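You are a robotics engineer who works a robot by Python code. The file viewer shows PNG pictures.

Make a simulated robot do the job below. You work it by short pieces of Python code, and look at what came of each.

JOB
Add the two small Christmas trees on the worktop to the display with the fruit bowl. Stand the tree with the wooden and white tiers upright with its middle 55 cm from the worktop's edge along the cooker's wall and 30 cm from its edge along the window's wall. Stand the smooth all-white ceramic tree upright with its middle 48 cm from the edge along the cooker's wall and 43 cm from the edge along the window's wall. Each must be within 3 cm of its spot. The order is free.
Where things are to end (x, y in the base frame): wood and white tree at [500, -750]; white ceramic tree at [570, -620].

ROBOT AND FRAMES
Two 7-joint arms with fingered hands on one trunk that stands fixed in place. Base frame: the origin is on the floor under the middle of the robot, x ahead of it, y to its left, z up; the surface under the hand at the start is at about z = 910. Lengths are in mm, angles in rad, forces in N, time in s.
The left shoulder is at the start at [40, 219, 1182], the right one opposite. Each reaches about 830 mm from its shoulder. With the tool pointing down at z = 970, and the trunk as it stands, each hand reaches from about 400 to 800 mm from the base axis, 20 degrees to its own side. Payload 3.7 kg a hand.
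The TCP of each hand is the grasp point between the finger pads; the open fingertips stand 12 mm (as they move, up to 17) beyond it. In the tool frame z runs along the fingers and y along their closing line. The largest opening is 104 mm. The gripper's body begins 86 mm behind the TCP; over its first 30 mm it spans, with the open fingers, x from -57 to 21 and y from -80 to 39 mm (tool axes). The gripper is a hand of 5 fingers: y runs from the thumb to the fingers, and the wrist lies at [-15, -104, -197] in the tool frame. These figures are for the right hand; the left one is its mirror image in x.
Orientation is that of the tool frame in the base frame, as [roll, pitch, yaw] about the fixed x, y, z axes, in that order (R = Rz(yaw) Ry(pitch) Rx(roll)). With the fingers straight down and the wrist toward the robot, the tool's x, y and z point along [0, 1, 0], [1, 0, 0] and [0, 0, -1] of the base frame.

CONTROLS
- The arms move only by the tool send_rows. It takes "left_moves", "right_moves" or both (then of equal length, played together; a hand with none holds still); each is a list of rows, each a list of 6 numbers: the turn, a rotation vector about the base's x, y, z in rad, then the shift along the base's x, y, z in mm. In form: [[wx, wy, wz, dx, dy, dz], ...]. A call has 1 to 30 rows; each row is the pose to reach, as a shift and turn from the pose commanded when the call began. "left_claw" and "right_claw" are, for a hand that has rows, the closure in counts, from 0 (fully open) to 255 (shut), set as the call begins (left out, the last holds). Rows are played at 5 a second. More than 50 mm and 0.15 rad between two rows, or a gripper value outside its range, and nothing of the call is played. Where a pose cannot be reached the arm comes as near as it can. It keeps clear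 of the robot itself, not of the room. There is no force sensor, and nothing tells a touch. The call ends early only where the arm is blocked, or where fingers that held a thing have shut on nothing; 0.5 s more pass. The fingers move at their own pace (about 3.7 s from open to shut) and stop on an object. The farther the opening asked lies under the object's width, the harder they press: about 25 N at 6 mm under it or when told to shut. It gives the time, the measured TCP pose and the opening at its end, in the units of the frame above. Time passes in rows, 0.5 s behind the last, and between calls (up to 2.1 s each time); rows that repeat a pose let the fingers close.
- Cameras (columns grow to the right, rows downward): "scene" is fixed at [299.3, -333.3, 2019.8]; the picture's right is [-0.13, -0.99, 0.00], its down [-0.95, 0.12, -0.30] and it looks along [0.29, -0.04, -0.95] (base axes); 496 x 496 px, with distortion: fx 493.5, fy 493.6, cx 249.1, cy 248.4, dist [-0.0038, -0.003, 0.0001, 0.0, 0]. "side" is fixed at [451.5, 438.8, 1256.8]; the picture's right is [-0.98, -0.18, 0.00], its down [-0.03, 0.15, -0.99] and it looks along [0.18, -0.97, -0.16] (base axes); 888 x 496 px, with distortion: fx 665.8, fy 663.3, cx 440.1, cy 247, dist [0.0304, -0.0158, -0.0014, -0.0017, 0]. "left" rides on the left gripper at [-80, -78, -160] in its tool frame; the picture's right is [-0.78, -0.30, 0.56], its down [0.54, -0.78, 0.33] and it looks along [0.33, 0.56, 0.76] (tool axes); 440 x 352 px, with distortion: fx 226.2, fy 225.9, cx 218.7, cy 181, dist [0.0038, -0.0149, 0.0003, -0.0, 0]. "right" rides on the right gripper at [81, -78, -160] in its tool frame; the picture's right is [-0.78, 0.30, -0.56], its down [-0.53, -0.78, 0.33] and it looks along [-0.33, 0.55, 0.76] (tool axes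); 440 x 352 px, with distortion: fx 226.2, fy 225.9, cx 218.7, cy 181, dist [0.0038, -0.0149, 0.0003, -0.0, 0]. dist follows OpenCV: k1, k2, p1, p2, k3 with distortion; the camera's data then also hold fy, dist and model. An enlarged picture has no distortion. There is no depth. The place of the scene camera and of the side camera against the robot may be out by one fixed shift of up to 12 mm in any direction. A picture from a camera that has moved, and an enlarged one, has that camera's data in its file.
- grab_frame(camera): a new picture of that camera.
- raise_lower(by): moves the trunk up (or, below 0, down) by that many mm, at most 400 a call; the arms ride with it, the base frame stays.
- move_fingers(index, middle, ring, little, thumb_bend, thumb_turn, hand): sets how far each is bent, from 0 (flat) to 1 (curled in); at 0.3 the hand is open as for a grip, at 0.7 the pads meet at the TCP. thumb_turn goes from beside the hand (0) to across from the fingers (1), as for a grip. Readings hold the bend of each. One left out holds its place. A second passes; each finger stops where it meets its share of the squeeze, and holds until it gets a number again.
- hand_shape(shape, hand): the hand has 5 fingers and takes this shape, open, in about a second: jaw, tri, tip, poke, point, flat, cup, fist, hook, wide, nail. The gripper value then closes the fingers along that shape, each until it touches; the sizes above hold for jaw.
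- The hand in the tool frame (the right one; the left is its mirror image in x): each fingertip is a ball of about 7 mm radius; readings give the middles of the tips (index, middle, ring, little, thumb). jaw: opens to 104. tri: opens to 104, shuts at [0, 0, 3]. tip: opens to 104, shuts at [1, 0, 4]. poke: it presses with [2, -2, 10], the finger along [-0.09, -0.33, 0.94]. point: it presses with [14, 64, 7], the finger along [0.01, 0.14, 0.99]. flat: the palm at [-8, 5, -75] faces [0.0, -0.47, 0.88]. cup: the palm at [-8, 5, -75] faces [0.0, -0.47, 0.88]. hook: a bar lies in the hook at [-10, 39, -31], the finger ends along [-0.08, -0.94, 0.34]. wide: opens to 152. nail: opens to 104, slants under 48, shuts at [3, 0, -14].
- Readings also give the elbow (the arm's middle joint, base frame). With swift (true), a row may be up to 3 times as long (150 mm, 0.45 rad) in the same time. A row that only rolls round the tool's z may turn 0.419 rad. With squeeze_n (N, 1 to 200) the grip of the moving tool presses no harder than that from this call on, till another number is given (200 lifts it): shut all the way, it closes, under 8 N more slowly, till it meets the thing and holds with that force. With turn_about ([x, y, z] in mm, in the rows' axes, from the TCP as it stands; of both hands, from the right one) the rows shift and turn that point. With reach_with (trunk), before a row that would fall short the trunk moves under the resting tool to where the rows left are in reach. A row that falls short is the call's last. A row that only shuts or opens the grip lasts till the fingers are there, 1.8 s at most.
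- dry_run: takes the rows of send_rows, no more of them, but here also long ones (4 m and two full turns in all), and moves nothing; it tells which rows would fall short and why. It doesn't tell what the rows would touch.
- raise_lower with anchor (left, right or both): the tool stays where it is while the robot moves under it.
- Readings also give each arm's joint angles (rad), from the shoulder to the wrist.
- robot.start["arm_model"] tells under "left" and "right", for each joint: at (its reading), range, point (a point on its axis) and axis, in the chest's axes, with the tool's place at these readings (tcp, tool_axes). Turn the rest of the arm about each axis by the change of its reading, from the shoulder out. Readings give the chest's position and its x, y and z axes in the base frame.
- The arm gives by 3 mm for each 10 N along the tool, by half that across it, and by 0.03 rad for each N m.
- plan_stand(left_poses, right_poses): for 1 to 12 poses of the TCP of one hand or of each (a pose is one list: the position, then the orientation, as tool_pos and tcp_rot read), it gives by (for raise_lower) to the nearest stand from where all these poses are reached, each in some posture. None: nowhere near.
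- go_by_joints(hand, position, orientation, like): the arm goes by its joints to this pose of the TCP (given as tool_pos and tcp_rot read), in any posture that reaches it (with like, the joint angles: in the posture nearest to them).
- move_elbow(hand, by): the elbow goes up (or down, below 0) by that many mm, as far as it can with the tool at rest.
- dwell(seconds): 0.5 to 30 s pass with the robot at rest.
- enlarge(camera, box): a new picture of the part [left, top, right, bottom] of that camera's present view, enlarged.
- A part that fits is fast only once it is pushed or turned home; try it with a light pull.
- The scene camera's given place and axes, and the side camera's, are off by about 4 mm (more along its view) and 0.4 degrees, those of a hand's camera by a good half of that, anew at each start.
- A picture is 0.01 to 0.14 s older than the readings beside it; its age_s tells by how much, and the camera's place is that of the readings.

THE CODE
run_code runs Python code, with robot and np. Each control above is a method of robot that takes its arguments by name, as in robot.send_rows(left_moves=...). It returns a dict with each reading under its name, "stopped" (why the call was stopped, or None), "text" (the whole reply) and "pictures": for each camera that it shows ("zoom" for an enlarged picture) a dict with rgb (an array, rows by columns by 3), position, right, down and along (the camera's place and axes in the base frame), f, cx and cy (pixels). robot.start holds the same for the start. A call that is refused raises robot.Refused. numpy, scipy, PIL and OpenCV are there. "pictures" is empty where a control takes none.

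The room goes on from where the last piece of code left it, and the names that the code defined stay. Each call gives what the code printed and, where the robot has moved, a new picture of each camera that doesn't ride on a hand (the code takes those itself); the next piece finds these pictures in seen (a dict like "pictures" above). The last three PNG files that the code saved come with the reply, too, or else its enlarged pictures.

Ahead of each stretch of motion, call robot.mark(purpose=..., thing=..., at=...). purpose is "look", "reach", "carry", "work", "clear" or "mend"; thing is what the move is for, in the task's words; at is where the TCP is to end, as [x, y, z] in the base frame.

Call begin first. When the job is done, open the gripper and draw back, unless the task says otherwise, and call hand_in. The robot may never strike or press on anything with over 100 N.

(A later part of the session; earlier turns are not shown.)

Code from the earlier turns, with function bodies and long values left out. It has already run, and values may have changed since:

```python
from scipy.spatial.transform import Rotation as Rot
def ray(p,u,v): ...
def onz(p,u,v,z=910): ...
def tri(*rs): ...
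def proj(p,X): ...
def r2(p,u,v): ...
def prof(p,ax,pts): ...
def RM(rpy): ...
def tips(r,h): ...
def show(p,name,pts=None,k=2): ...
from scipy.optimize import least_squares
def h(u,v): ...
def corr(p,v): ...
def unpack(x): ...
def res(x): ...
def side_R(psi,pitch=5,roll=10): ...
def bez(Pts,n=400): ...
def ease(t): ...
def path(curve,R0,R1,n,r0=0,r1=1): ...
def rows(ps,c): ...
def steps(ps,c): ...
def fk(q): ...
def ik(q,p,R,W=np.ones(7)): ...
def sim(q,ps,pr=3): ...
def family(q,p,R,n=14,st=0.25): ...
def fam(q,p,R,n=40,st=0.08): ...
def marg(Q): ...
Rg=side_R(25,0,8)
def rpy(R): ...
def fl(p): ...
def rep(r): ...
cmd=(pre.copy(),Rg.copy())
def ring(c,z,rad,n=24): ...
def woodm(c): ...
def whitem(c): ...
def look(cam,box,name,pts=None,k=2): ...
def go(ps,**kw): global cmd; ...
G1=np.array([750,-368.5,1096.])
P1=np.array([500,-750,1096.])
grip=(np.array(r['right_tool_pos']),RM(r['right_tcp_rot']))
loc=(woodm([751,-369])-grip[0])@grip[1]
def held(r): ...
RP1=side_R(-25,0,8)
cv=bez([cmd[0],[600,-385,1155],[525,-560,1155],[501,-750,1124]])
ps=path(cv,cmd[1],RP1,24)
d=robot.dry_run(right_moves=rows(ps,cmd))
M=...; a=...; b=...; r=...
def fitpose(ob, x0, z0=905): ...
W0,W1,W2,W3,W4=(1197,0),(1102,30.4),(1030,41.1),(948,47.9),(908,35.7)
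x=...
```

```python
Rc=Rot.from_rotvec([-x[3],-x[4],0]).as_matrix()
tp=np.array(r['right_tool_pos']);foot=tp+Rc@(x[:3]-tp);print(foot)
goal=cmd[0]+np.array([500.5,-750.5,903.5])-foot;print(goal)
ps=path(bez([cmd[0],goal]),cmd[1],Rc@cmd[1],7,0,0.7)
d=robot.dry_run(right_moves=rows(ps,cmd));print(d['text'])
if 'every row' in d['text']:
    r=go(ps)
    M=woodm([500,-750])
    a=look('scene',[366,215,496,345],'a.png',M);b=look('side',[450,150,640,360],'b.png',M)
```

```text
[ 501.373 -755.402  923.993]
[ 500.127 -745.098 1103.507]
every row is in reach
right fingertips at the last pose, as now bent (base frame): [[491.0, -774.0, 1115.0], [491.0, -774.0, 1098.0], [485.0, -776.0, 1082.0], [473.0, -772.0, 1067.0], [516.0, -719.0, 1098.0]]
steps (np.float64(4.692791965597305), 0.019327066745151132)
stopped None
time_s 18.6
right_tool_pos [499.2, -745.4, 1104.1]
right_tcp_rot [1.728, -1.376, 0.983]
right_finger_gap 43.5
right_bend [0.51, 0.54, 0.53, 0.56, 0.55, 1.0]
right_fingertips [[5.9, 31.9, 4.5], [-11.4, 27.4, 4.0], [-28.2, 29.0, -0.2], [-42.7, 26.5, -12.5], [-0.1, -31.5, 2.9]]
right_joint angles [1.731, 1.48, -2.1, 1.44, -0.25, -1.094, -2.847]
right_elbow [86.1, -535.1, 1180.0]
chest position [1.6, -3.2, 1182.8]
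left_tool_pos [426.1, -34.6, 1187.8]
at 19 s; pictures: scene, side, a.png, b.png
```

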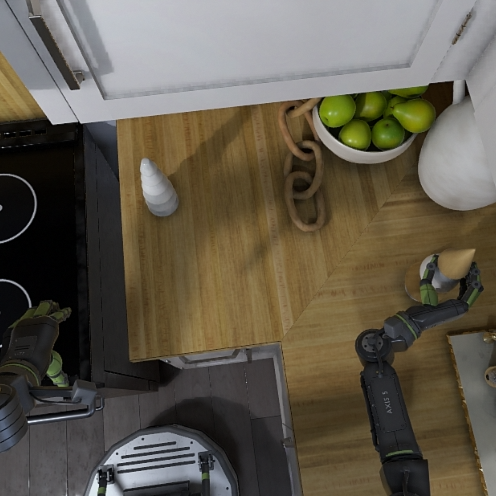

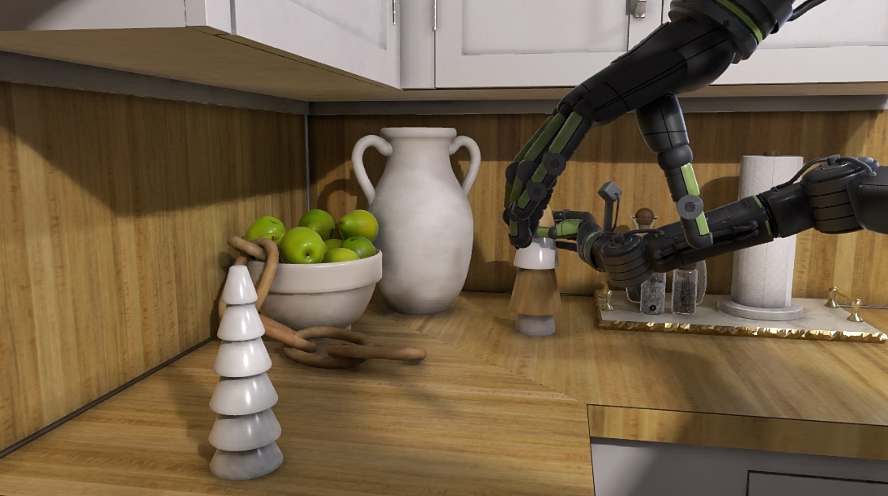

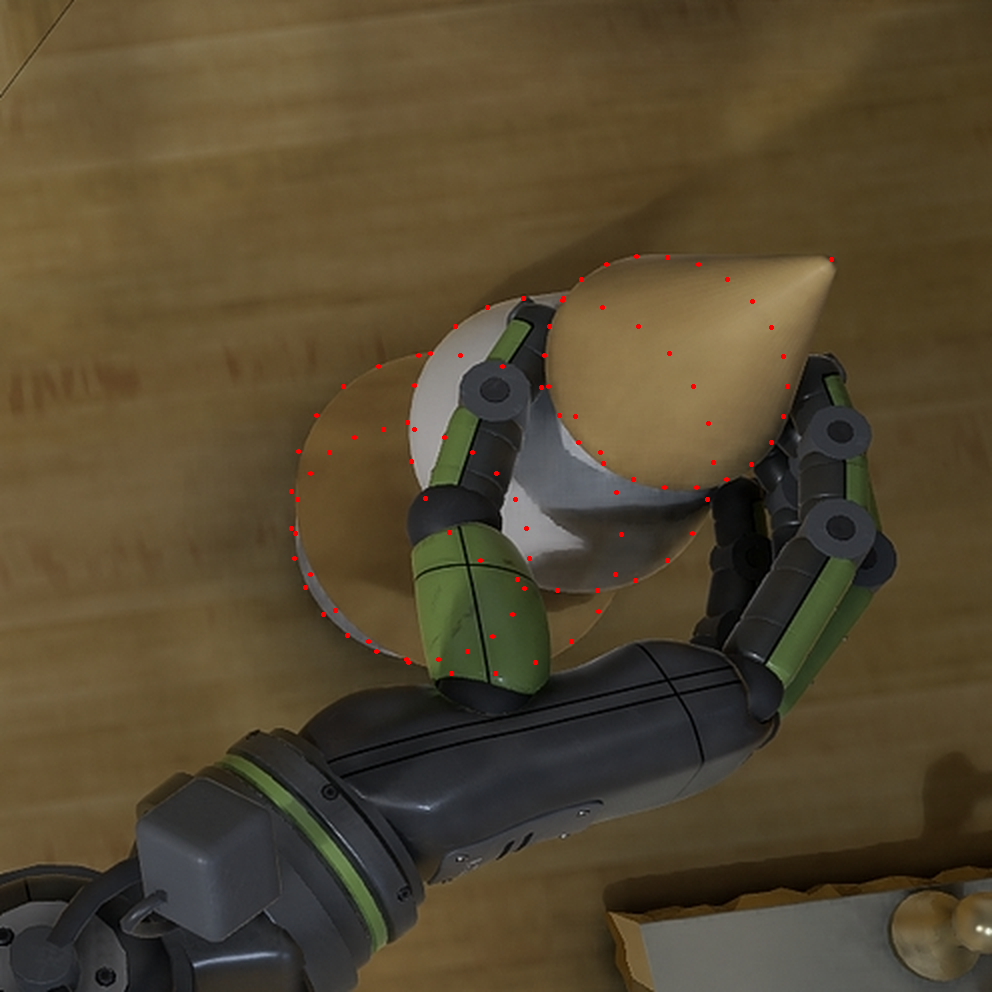

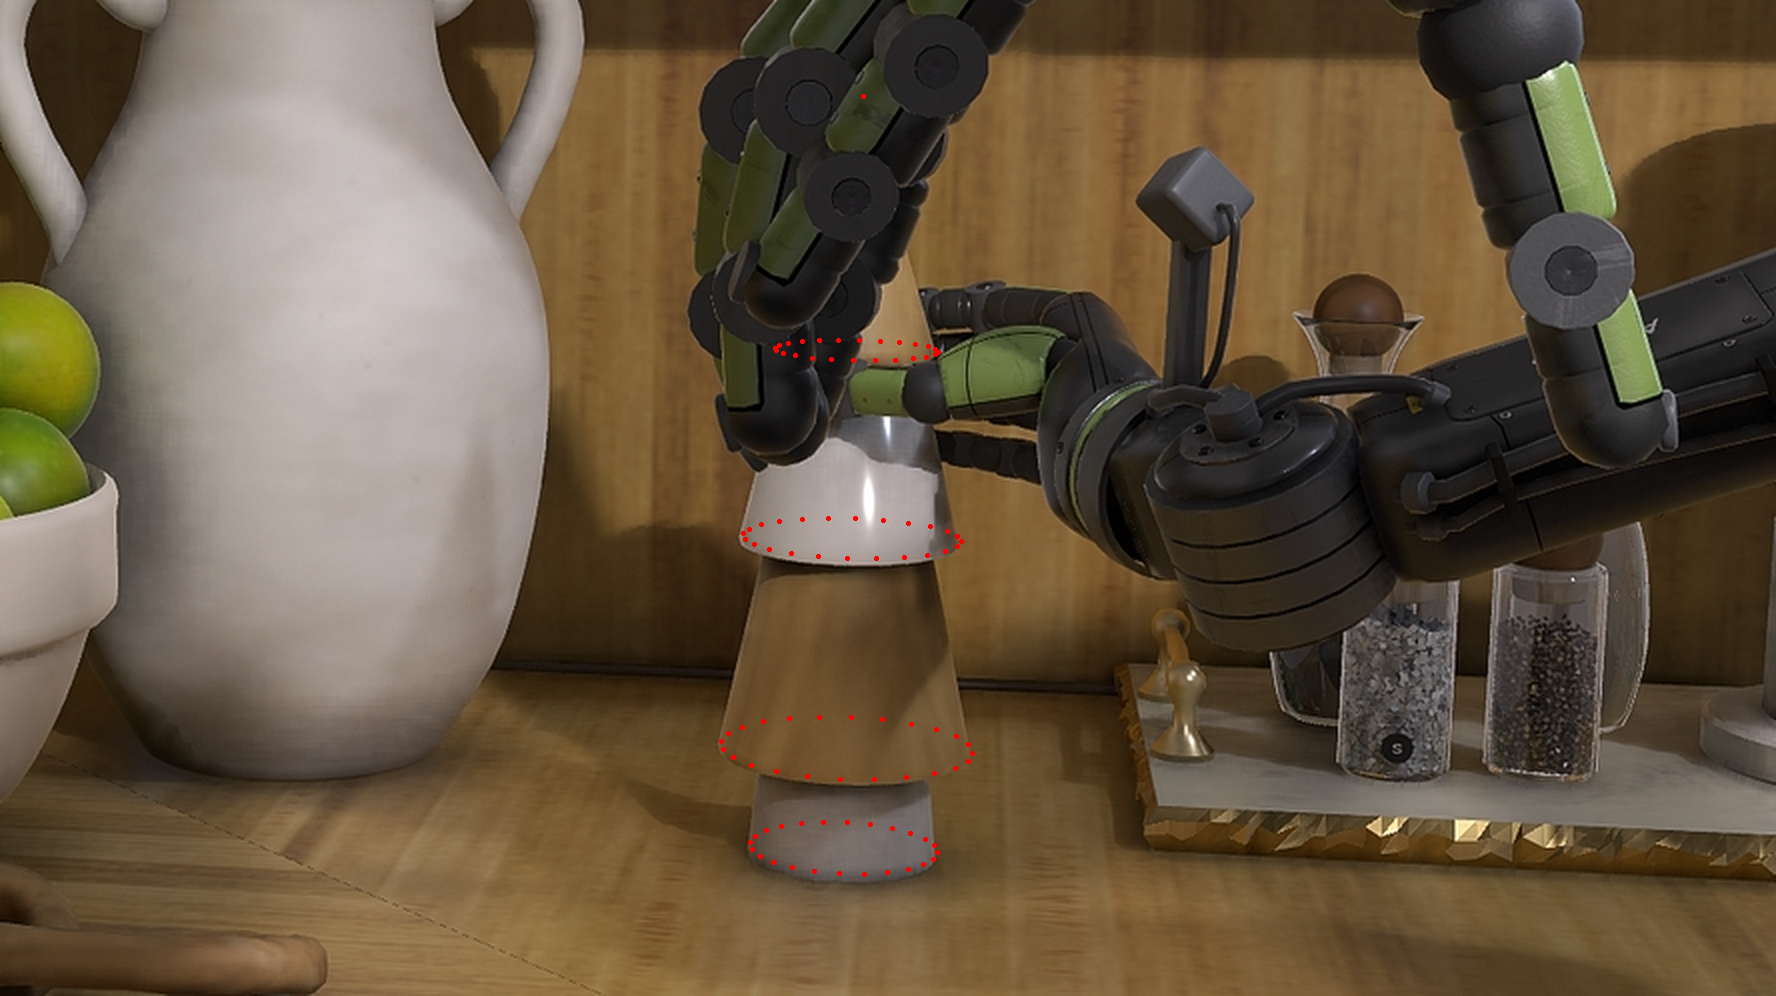

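```python
OPEN=np.array([[6,58.1,2.8],[-10.4,59.5,4.4],[-27.8,59,0.8],[-42.3,57.1,-19],[0.3,-58.8,1.9],[-11,67,-16],[-11,66,-46],[-28,64,-18],[-28,58,-46],[-45,50,-33],[-48,38,-53],[-50,22,-90],[14,27,-89],[0,-56,-22],[5,-46,-57]])
def wrad(z): return np.interp(z-3,[905,935,946,1020,1028,1096,1101,1197],[36,34,48,33,41,26,30.5,0])
def crad(z): return np.interp(z-3,[905,940,978,1016,1051,1087,1122],[37.5,37,34.6,29.5,23.7,17.5,8])
def clear(ps,c,rad,H=OPEN):
    o=[]
    for p,R in ps:
        X=p+H@R.T;o.append((np.linalg.norm(X[:,:2]-c,axis=1)-rad(X[:,2])-7.5).min())
    return np.round(o)
Rg2=side_R(35,4,11);G2=np.array([782.5,-179.5,1011.]);zd2=np.array([np.cos(np.radians(35)),np.sin(np.radians(35)),0]);pre2=G2-85*zd2
zd1=np.array([np.cos(np.radians(-25)),np.sin(np.radians(-25)),0])
c0=cmd[0]
cv=bez([c0,c0-90*zd1,c0-125*zd1+[0,30,0],[490,-480,1065],pre2-120*zd2+[0,0,5],pre2])
psA=path(cv,cmd[1],Rg2,28,0.2,0.95)
print(steps(psA,cmd));print(clear(psA,[499,-750],wrad));print(clear(psA,G2[:2],crad))
sim(np.array(r['right_joint angles']),psA,2)
print(robot.dry_run(right_moves=rows(psA,cmd))['text'])
RP2=side_R(-20,4,11);P2=np.array([570,-620,1013.])
print(robot.dry_run(right_moves=rows(psA[1::2]+[(G2,Rg2),(G2+[-10,-5,35],Rg2),(np.array([620,-400,1065.]),side_R(8,4,11)),(P2+[0,0,25],RP2),(P2,RP2),(P2-90*RP2[:,2],RP2)],cmd))['text'])
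```

```text
(np.float64(35.95347765941855), 0.07822274523322995)
[ 18.  18.  19.  23.  29.  38.  47.  55.  64.  76.  94. 116. 141. 166. 194. 222. 249. 275. 302. 329. 349. 366. 381. 394. 405. 412. 417. 419.]
[550. 550. 550. 550. 547. 539. 524. 503. 477. 448. 418. 386. 354. 321. 290. 259. 230. 203. 178. 155. 134. 116. 100.  87.  77.  69.  64.  62.]
1 [ 493. -742. 1104.] [ 1.73  1.49 -2.1   1.46 -0.25 -1.11 -2.84] el [  83. -535. 1179.] wr [ 356. -567. 1074.]
3 [ 472. -730. 1103.] [ 1.74  1.56 -2.1   1.57 -0.28 -1.15 -2.87] el [  60. -537. 1176.] wr [ 335. -556. 1074.]
5 [ 447. -702. 1102.] [ 1.74  1.65 -2.09  1.74 -0.31 -1.24 -2.92] el [  33. -537. 1171.] wr [ 309. -528. 1072.]
7 [ 438. -653. 1095.] [ 1.73  1.67 -2.11  1.91 -0.33 -1.36 -2.93] el [  26. -537. 1170.] wr [ 295. -483. 1066.]
9 [ 452. -595. 1085.] [ 1.7   1.61 -2.15  2.02 -0.35 -1.47 -2.91] el [  47. -537. 1173.] wr [ 297. -437. 1056.]
11 [ 479. -533. 1073.] [ 1.67  1.49 -2.18  2.07 -0.37 -1.53 -2.87] el [  84. -534. 1176.] wr [ 306. -394. 1045.]
13 [ 512. -472. 1060.] [ 1.64  1.34 -2.2   2.06 -0.38 -1.55 -2.83] el [ 128. -525. 1177.] wr [ 322. -358. 1033.]
15 [ 550. -413. 1047.] [ 1.6   1.2  -2.2   2.01 -0.4  -1.5  -2.78] el [ 171. -509. 1176.] wr [ 344. -329. 1021.]
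17 [ 589. -358. 1035.] [ 1.58  1.06 -2.19  1.91 -0.43 -1.4  -2.73] el [ 209. -489. 1173.] wr [ 373. -307. 1011.]
19 [ 627. -311. 1025.] [ 1.56  0.94 -2.18  1.79 -0.46 -1.27 -2.68] el [ 239. -467. 1169.] wr [ 405. -292. 1002.]
21 [ 660. -274. 1018.] [ 1.54  0.84 -2.17  1.65 -0.5  -1.14 -2.61] el [ 264. -445. 1165.] wr [ 438. -280.  996.]
23 [ 688. -248. 1013.] [ 1.53  0.75 -2.16  1.52 -0.53 -1.03 -2.55] el [ 282. -425. 1161.] wr [ 467. -272.  992.]
25 [ 706. -233. 1011.] [ 1.52  0.69 -2.15  1.43 -0.55 -0.97 -2.51] el [ 293. -410. 1158.] wr [ 486. -265.  991.]
27 [ 713. -228. 1011.] [ 1.51  0.67 -2.14  1.39 -0.54 -0.96 -2.51] el [ 297. -404. 1156.] wr [ 493. -261.  990.]
every row is in reach
right fingertips at the last pose, as now bent (base frame): [[734.0, -250.0, 1023.0], [733.0, -250.0, 1005.0], [731.0, -257.0, 989.0], [721.0, -265.0, 975.0], [697.0, -202.0, 1005.0]]
every row is in reach
right fingertips at the last pose, as now bent (base frame): [[480.0, -619.0, 1031.0], [479.0, -618.0, 1014.0], [473.0, -621.0, 997.0], [460.0, -617.0, 983.0], [498.0, -562.0, 1013.0]]
at 19 s; pictures: scene, side
```

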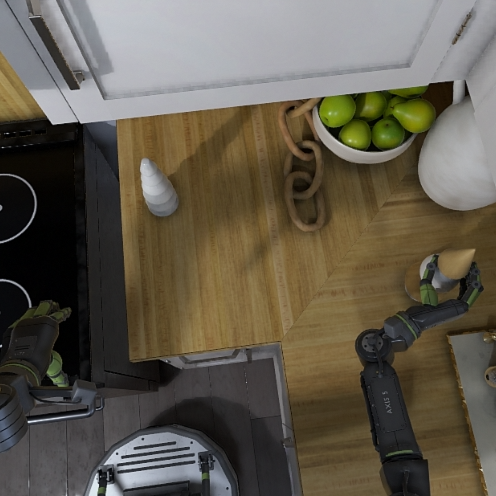

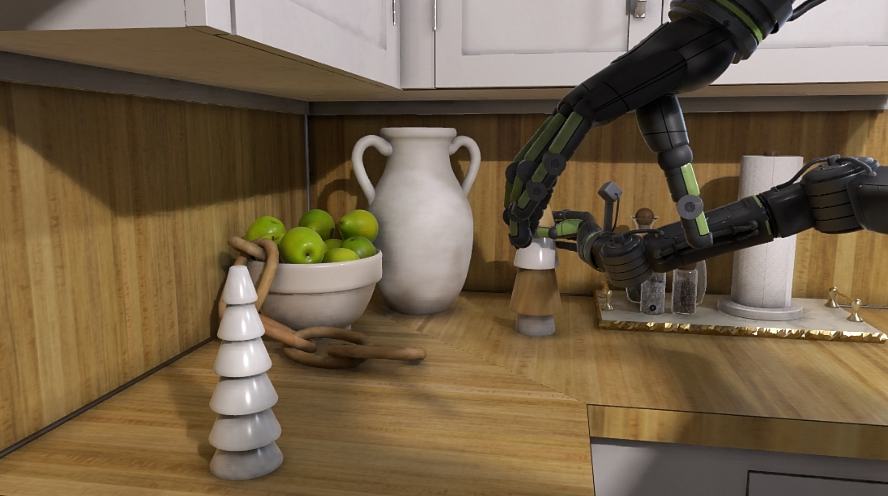

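```python
robot.mark(purpose='clear',thing='wood and white tree',at=fl(cmd[0]))
r=go([cmd],right_claw=0)
if r['right_finger_gap']>95:
    robot.mark(purpose='reach',thing='white ceramic tree',at=fl(G2))
    r=go(psA)
M=np.vstack([whitem([782.5,-180.5]),woodm([500,-750]),tips(r,'right')])
a=look('scene',[105,140,235,270],'a.png',M);b=look('side',[190,255,500,490],'b.png',M)
h1=robot.grab_frame(camera='right')['pictures']['right'];show(h1,'c.png',M)
```

```text
steps (np.float64(0.0), 0.0)
stopped None
time_s 20.0
right_tool_pos [499.9, -745.7, 1103.2]
right_tcp_rot [1.728, -1.376, 0.983]
right_finger_gap 101.4
right_bend [0.31, 0.3, 0.3, 0.32, 0.29, 0.97]
right_fingertips [[6.4, 58.8, 0.9], [-11.3, 58.8, 3.0], [-27.4, 58.7, 0.8], [-41.9, 55.5, -16.9], [-0.1, -60.0, 1.2]]
right_joint angles [1.728, 1.478, -2.101, 1.438, -0.25, -1.094, -2.841]
right_elbow [91.8, -532.1, 1182.6]
chest position [2.6, -3.1, 1183.4]
left_tool_pos [426.1, -34.7, 1187.7]
steps (np.float64(35.95347765941855), 0.07822274523322995)
stopped None
time_s 26.0
right_tool_pos [713.5, -227.9, 1010.0]
right_tcp_rot [1.95, -1.37, 1.808]
right_finger_gap 101.4
right_bend [0.31, 0.3, 0.3, 0.3, 0.3, 0.97]
right_fingertips [[6.4, 58.8, 0.9], [-11.3, 58.8, 3.0], [-27.4, 58.7, 0.8], [-42.5, 57.2, -18.9], [-0.1, -60.0, 1.2]]
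right_joint angles [1.487, 0.695, -2.084, 1.414, -0.548, -0.951, -2.552]
right_elbow [291.6, -412.2, 1150.3]
chest position [3.7, -1.6, 1181.0]
left_tool_pos [426.1, -34.7, 1187.8]
at 26 s; pictures: scene, side, a.png, b.png, c.png
```

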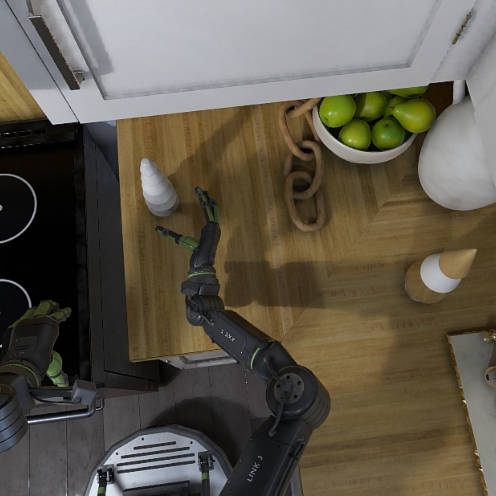

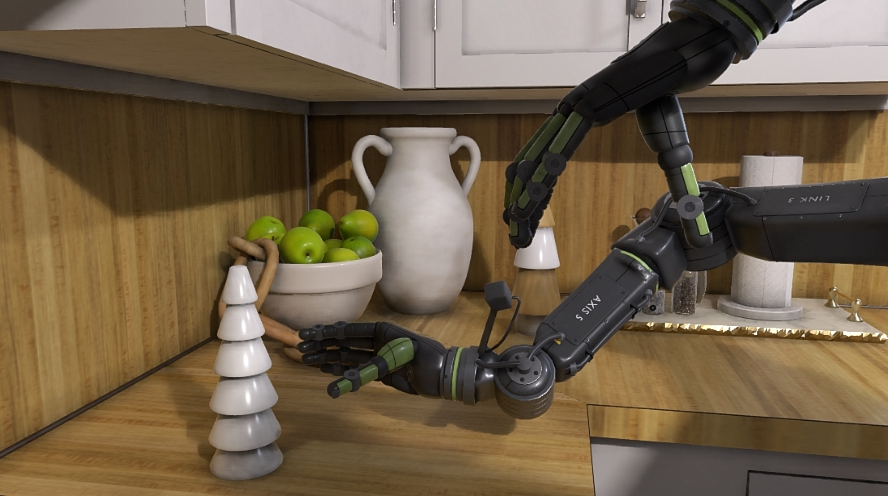

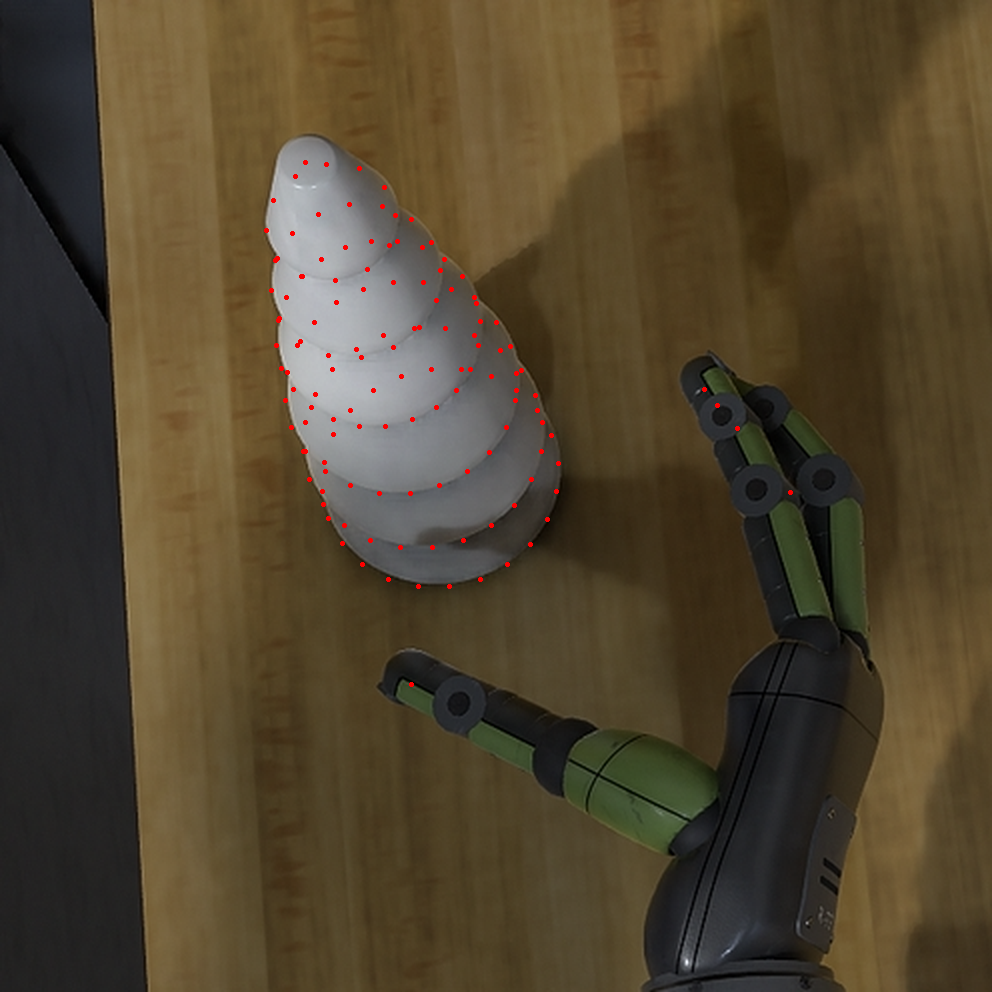

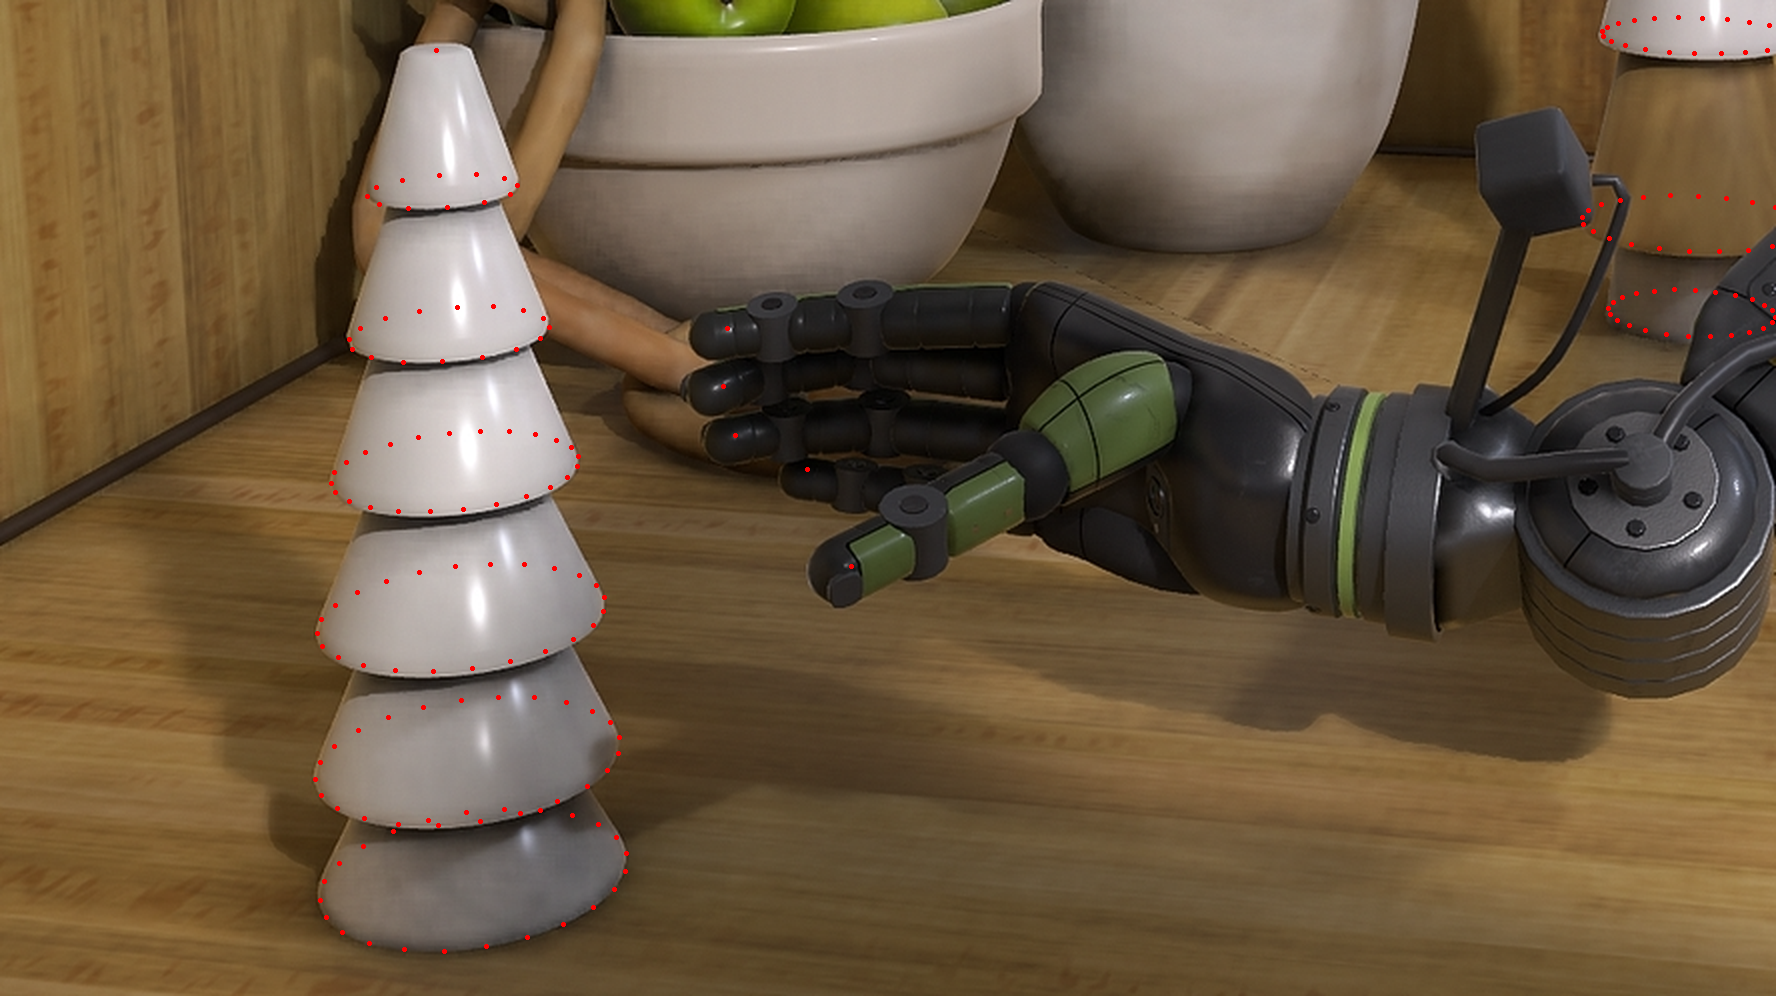

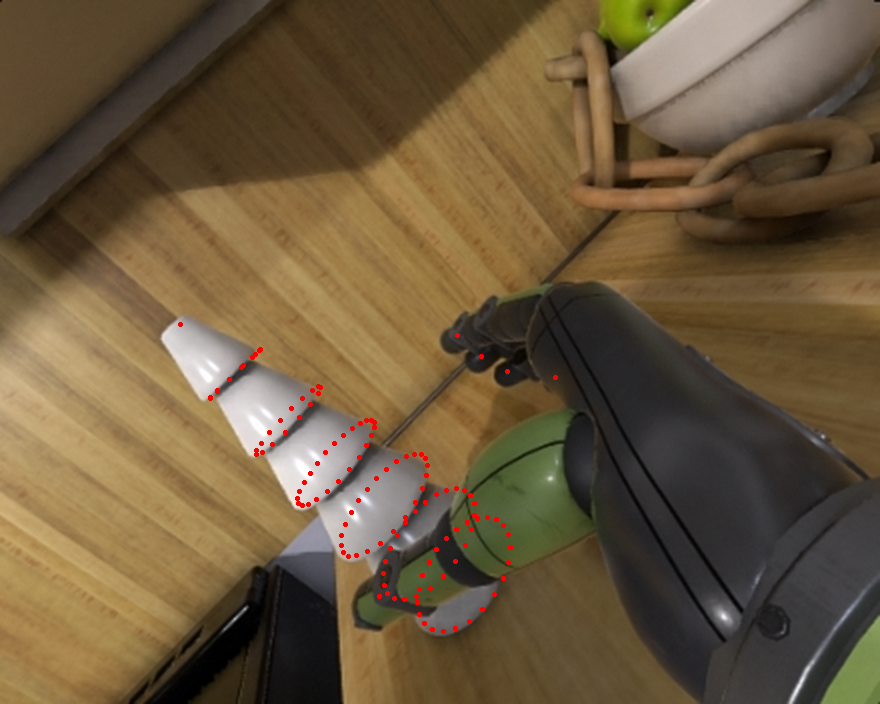

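```python
G2=np.array([781.5,-180,1009.5])
r=go(path(bez([cmd[0],G2]),cmd[1],Rg2,7))
if r['stopped'] is None:
    r=go([cmd]*2,right_claw=255,squeeze_n=18)
M=np.vstack([whitem([782.5,-180.5])])
a=look('scene',[105,140,235,270],'a.png',M);b=look('side',[190,255,500,490],'b.png',M)
```

```text
steps (np.float64(18.671203906139244), 3.175122501053149e-17)
stopped None
time_s 28.5
right_tool_pos [780.6, -178.8, 1010.6]
right_tcp_rot [1.95, -1.37, 1.808]
right_finger_gap 101.4
right_bend [0.31, 0.3, 0.3, 0.3, 0.3, 0.97]
right_fingertips [[6.4, 58.8, 0.9], [-11.3, 58.8, 3.0], [-27.4, 58.7, 0.8], [-42.5, 57.2, -18.9], [-0.1, -60.0, 1.2]]
right_joint angles [1.429, 0.429, -2.033, 1.023, -0.503, -0.81, -2.519]
right_elbow [331.0, -334.8, 1130.9]
chest position [4.0, -1.1, 1181.0]
left_tool_pos [426.1, -34.4, 1187.8]
steps (np.float64(0.0), 0.0)
stopped None
time_s 31.7
right_tool_pos [781.3, -180.8, 1008.1]
right_tcp_rot [1.94, -1.369, 1.818]
right_finger_gap 42.8
right_bend [0.5, 0.54, 0.52, 0.57, 0.55, 1.0]
right_fingertips [[6.1, 33.1, 3.8], [-11.0, 27.2, 3.9], [-26.6, 31.3, 0.5], [-42.8, 27.5, -12.0], [1.0, -29.8, 2.8]]
right_joint angles [1.429, 0.431, -2.033, 1.023, -0.504, -0.81, -2.517]
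right_elbow [329.5, -334.3, 1133.0]
chest position [4.0, -1.2, 1181.1]
left_tool_pos [426.1, -34.6, 1187.8]
at 32 s; pictures: scene, side, a.png, b.png
```

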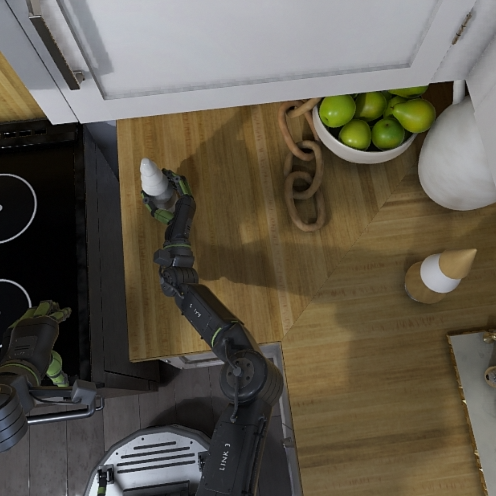

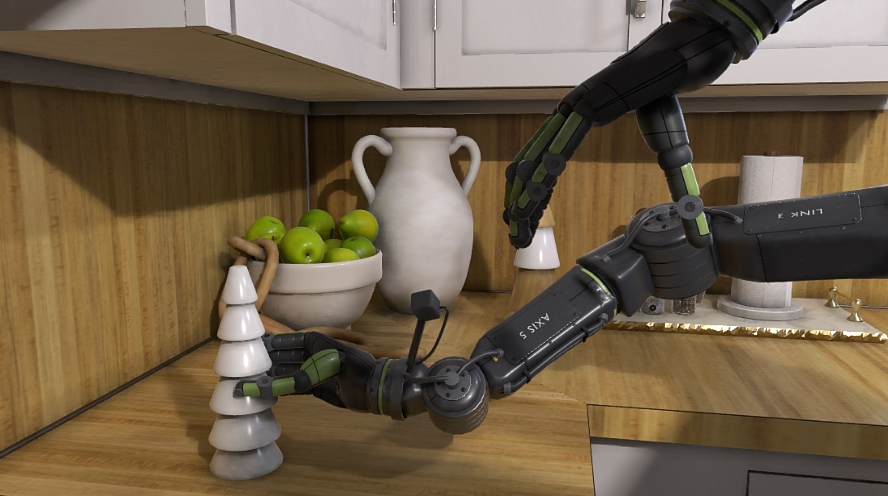

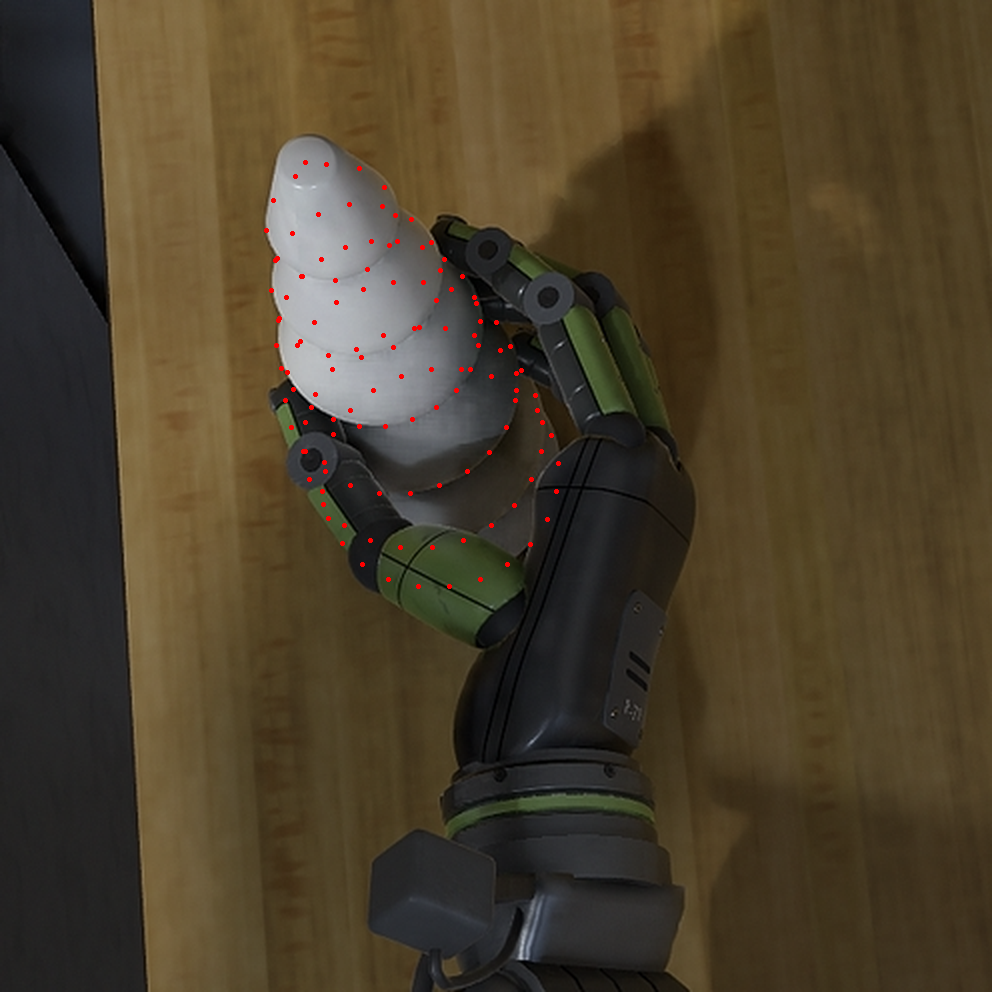

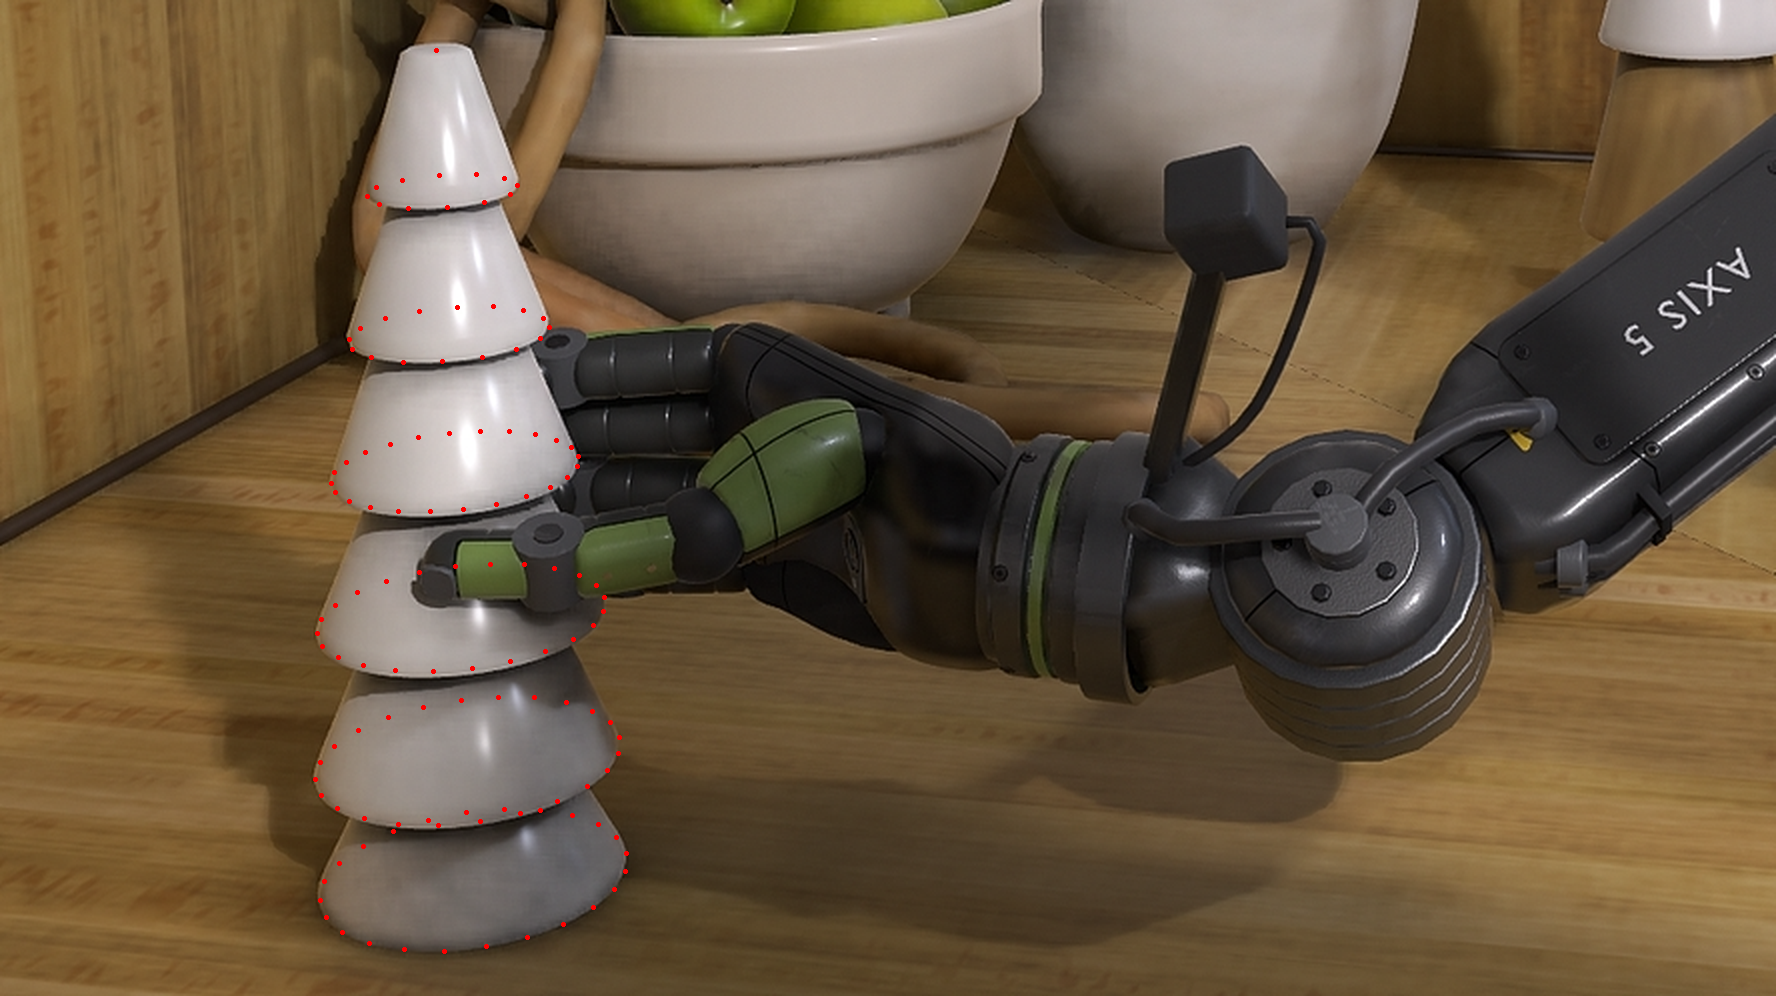

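```python
robot.mark(purpose='carry',thing='white ceramic tree',at=fl(P2))
grip=(np.array(r['right_tool_pos']),RM(r['right_tcp_rot']))
loc=(whitem([782.5,-180.5])-grip[0])@grip[1]
r=go(path(bez([G2,G2+[0,0,20],G2+[-8,-8,30]]),Rg2,Rg2,5))
M=held(r)
a=look('scene',[105,130,235,260],'a.png',M);b=look('side',[190,225,500,480],'b.png',M)
```

```text
steps (np.float64(10.192745570039785), 6.050911703740168e-18)
stopped None
time_s 33.6
right_tool_pos [772.5, -189.4, 1041.3]
right_tcp_rot [1.922, -1.369, 1.835]
right_finger_gap 38.7
right_bend [0.52, 0.57, 0.55, 0.57, 0.57, 1.0]
right_fingertips [[6.3, 30.6, 4.0], [-12.6, 25.4, 5.0], [-27.1, 27.7, -0.4], [-42.4, 27.2, -12.3], [-0.7, -27.2, 2.9]]
right_joint angles [1.503, 0.51, -2.028, 1.159, -0.454, -0.824, -2.59]
right_elbow [325.0, -359.1, 1155.1]
chest position [3.7, -0.4, 1181.9]
left_tool_pos [426.4, -34.7, 1187.7]
at 34 s; pictures: scene, side, a.png, b.png
```

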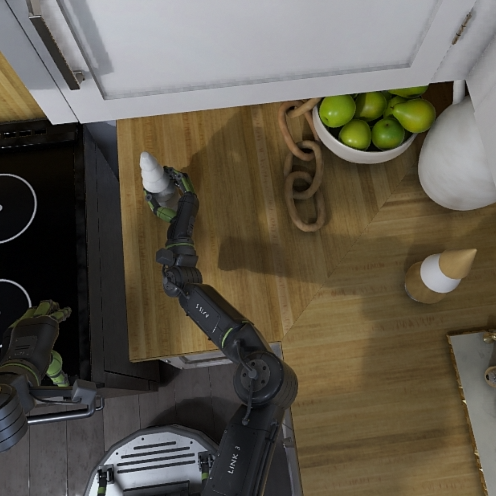

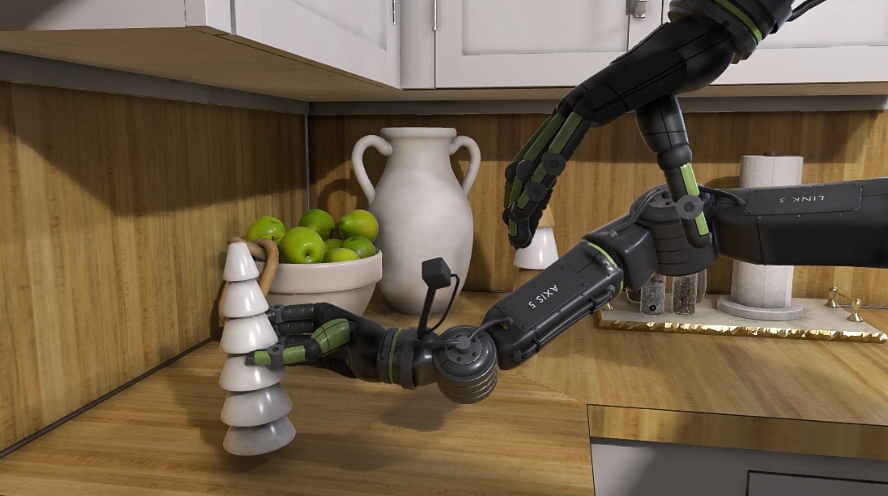

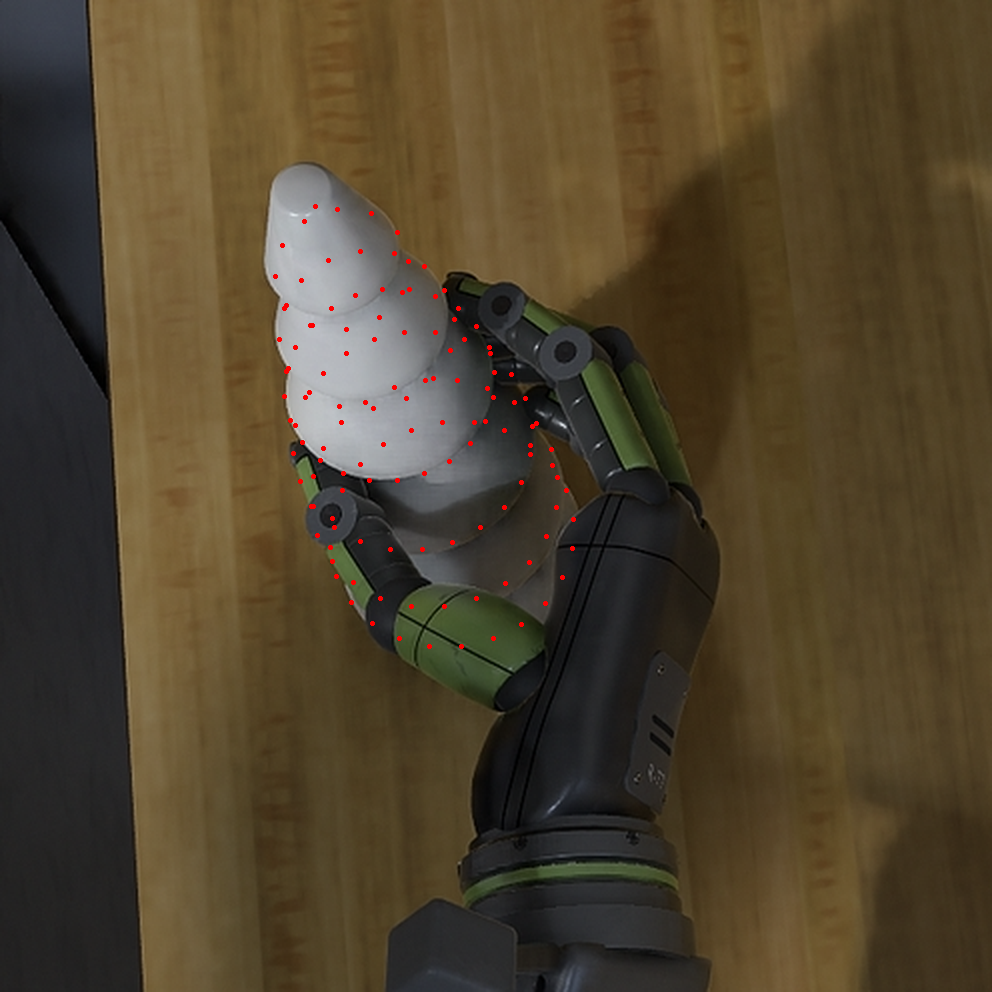

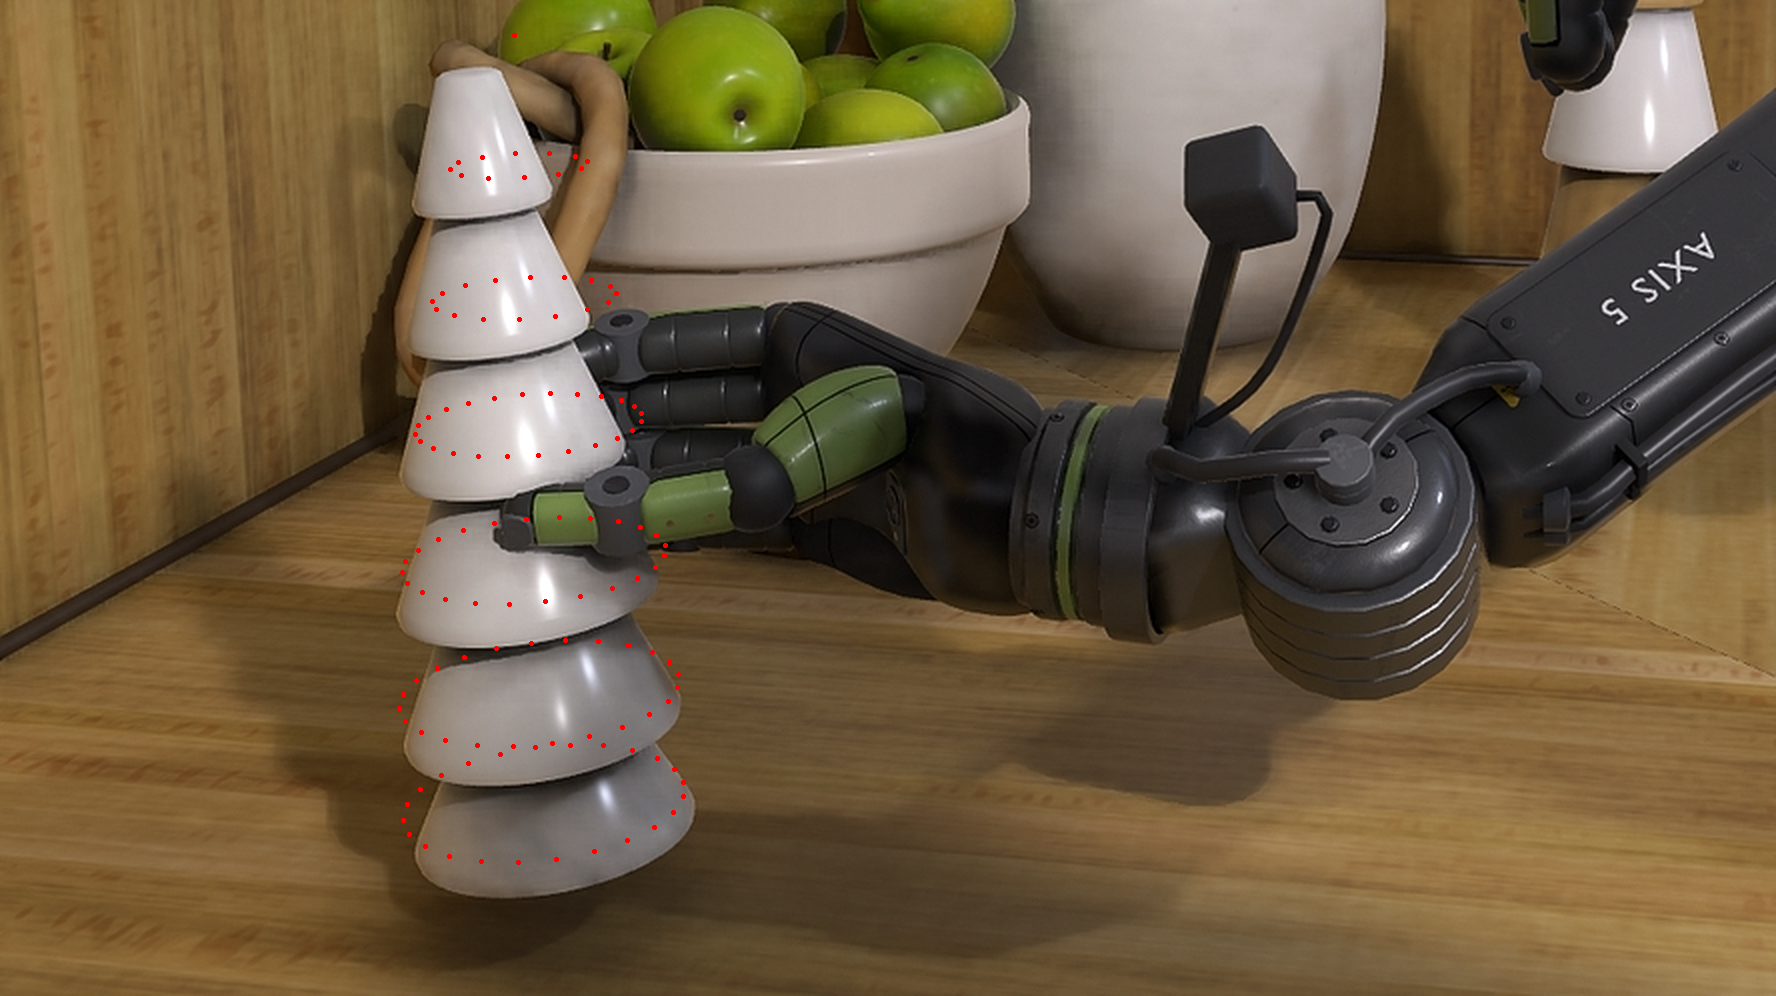

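```python
V0,V1,V2,V3,V4,V5,V6=(1122,0),(1087,17.5),(1051,23.7),(1016,29.5),(978,34.6),(940,37),(908,37.5)
x=fitpose([(a,V0,[(301,189)]),(a,V1,[(264,250),(330,314)]),(a,V2,[(275,325),(360,400),(447,320)]),(a,V3,[(285,395),(385,479),(494,380)]),
(b,V0,[(468,72)]),(b,V1,[(412,207),(552,195)]),(b,V2,[(407,342),(590,322)]),(b,V3,[(400,475),(490,499)]),(b,V4,[(397,615),(500,646)]),(b,V5,[(404,745),(681,700),(510,784)]),(b,V6,[(415,857),(695,805),(520,897)])],np.array([770,-190,928,-0.03,0.06]))
def inhand(x,r,zs=(1040,1005,970)):
    Rt=RM(r['right_tcp_rot']);Rx=Rot.from_rotvec([x[3],x[4],0]).as_matrix()
    for z in zs:print(z,(x[:3]+Rx@[0,0,z-905]-r['right_tool_pos'])@Rt)
inhand(x,r)
hA=look('right',[110,130,330,340],'a.png')
lA=look('left',[200,0,400,140],'b.png')
```

```text
[ 771.731 -190.948  928.725   -0.033    0.059] [-1.9    3.357] [-0.5 -0.2  0.9  0.5  0.2  0.3  0.1  0.   0.2  0.7 -0.3  0.7  1.2  0.5  0.2  0.4  0.3  0.9  0.3  1.2  0.1  0.   0.3  0.4  0.3  0. ]
1040 [21.862  5.911  5.983]
1005 [-12.467  -0.908   6.052]
970 [-46.796  -7.727   6.121]
at 34 s; pictures: a.png, b.png
```

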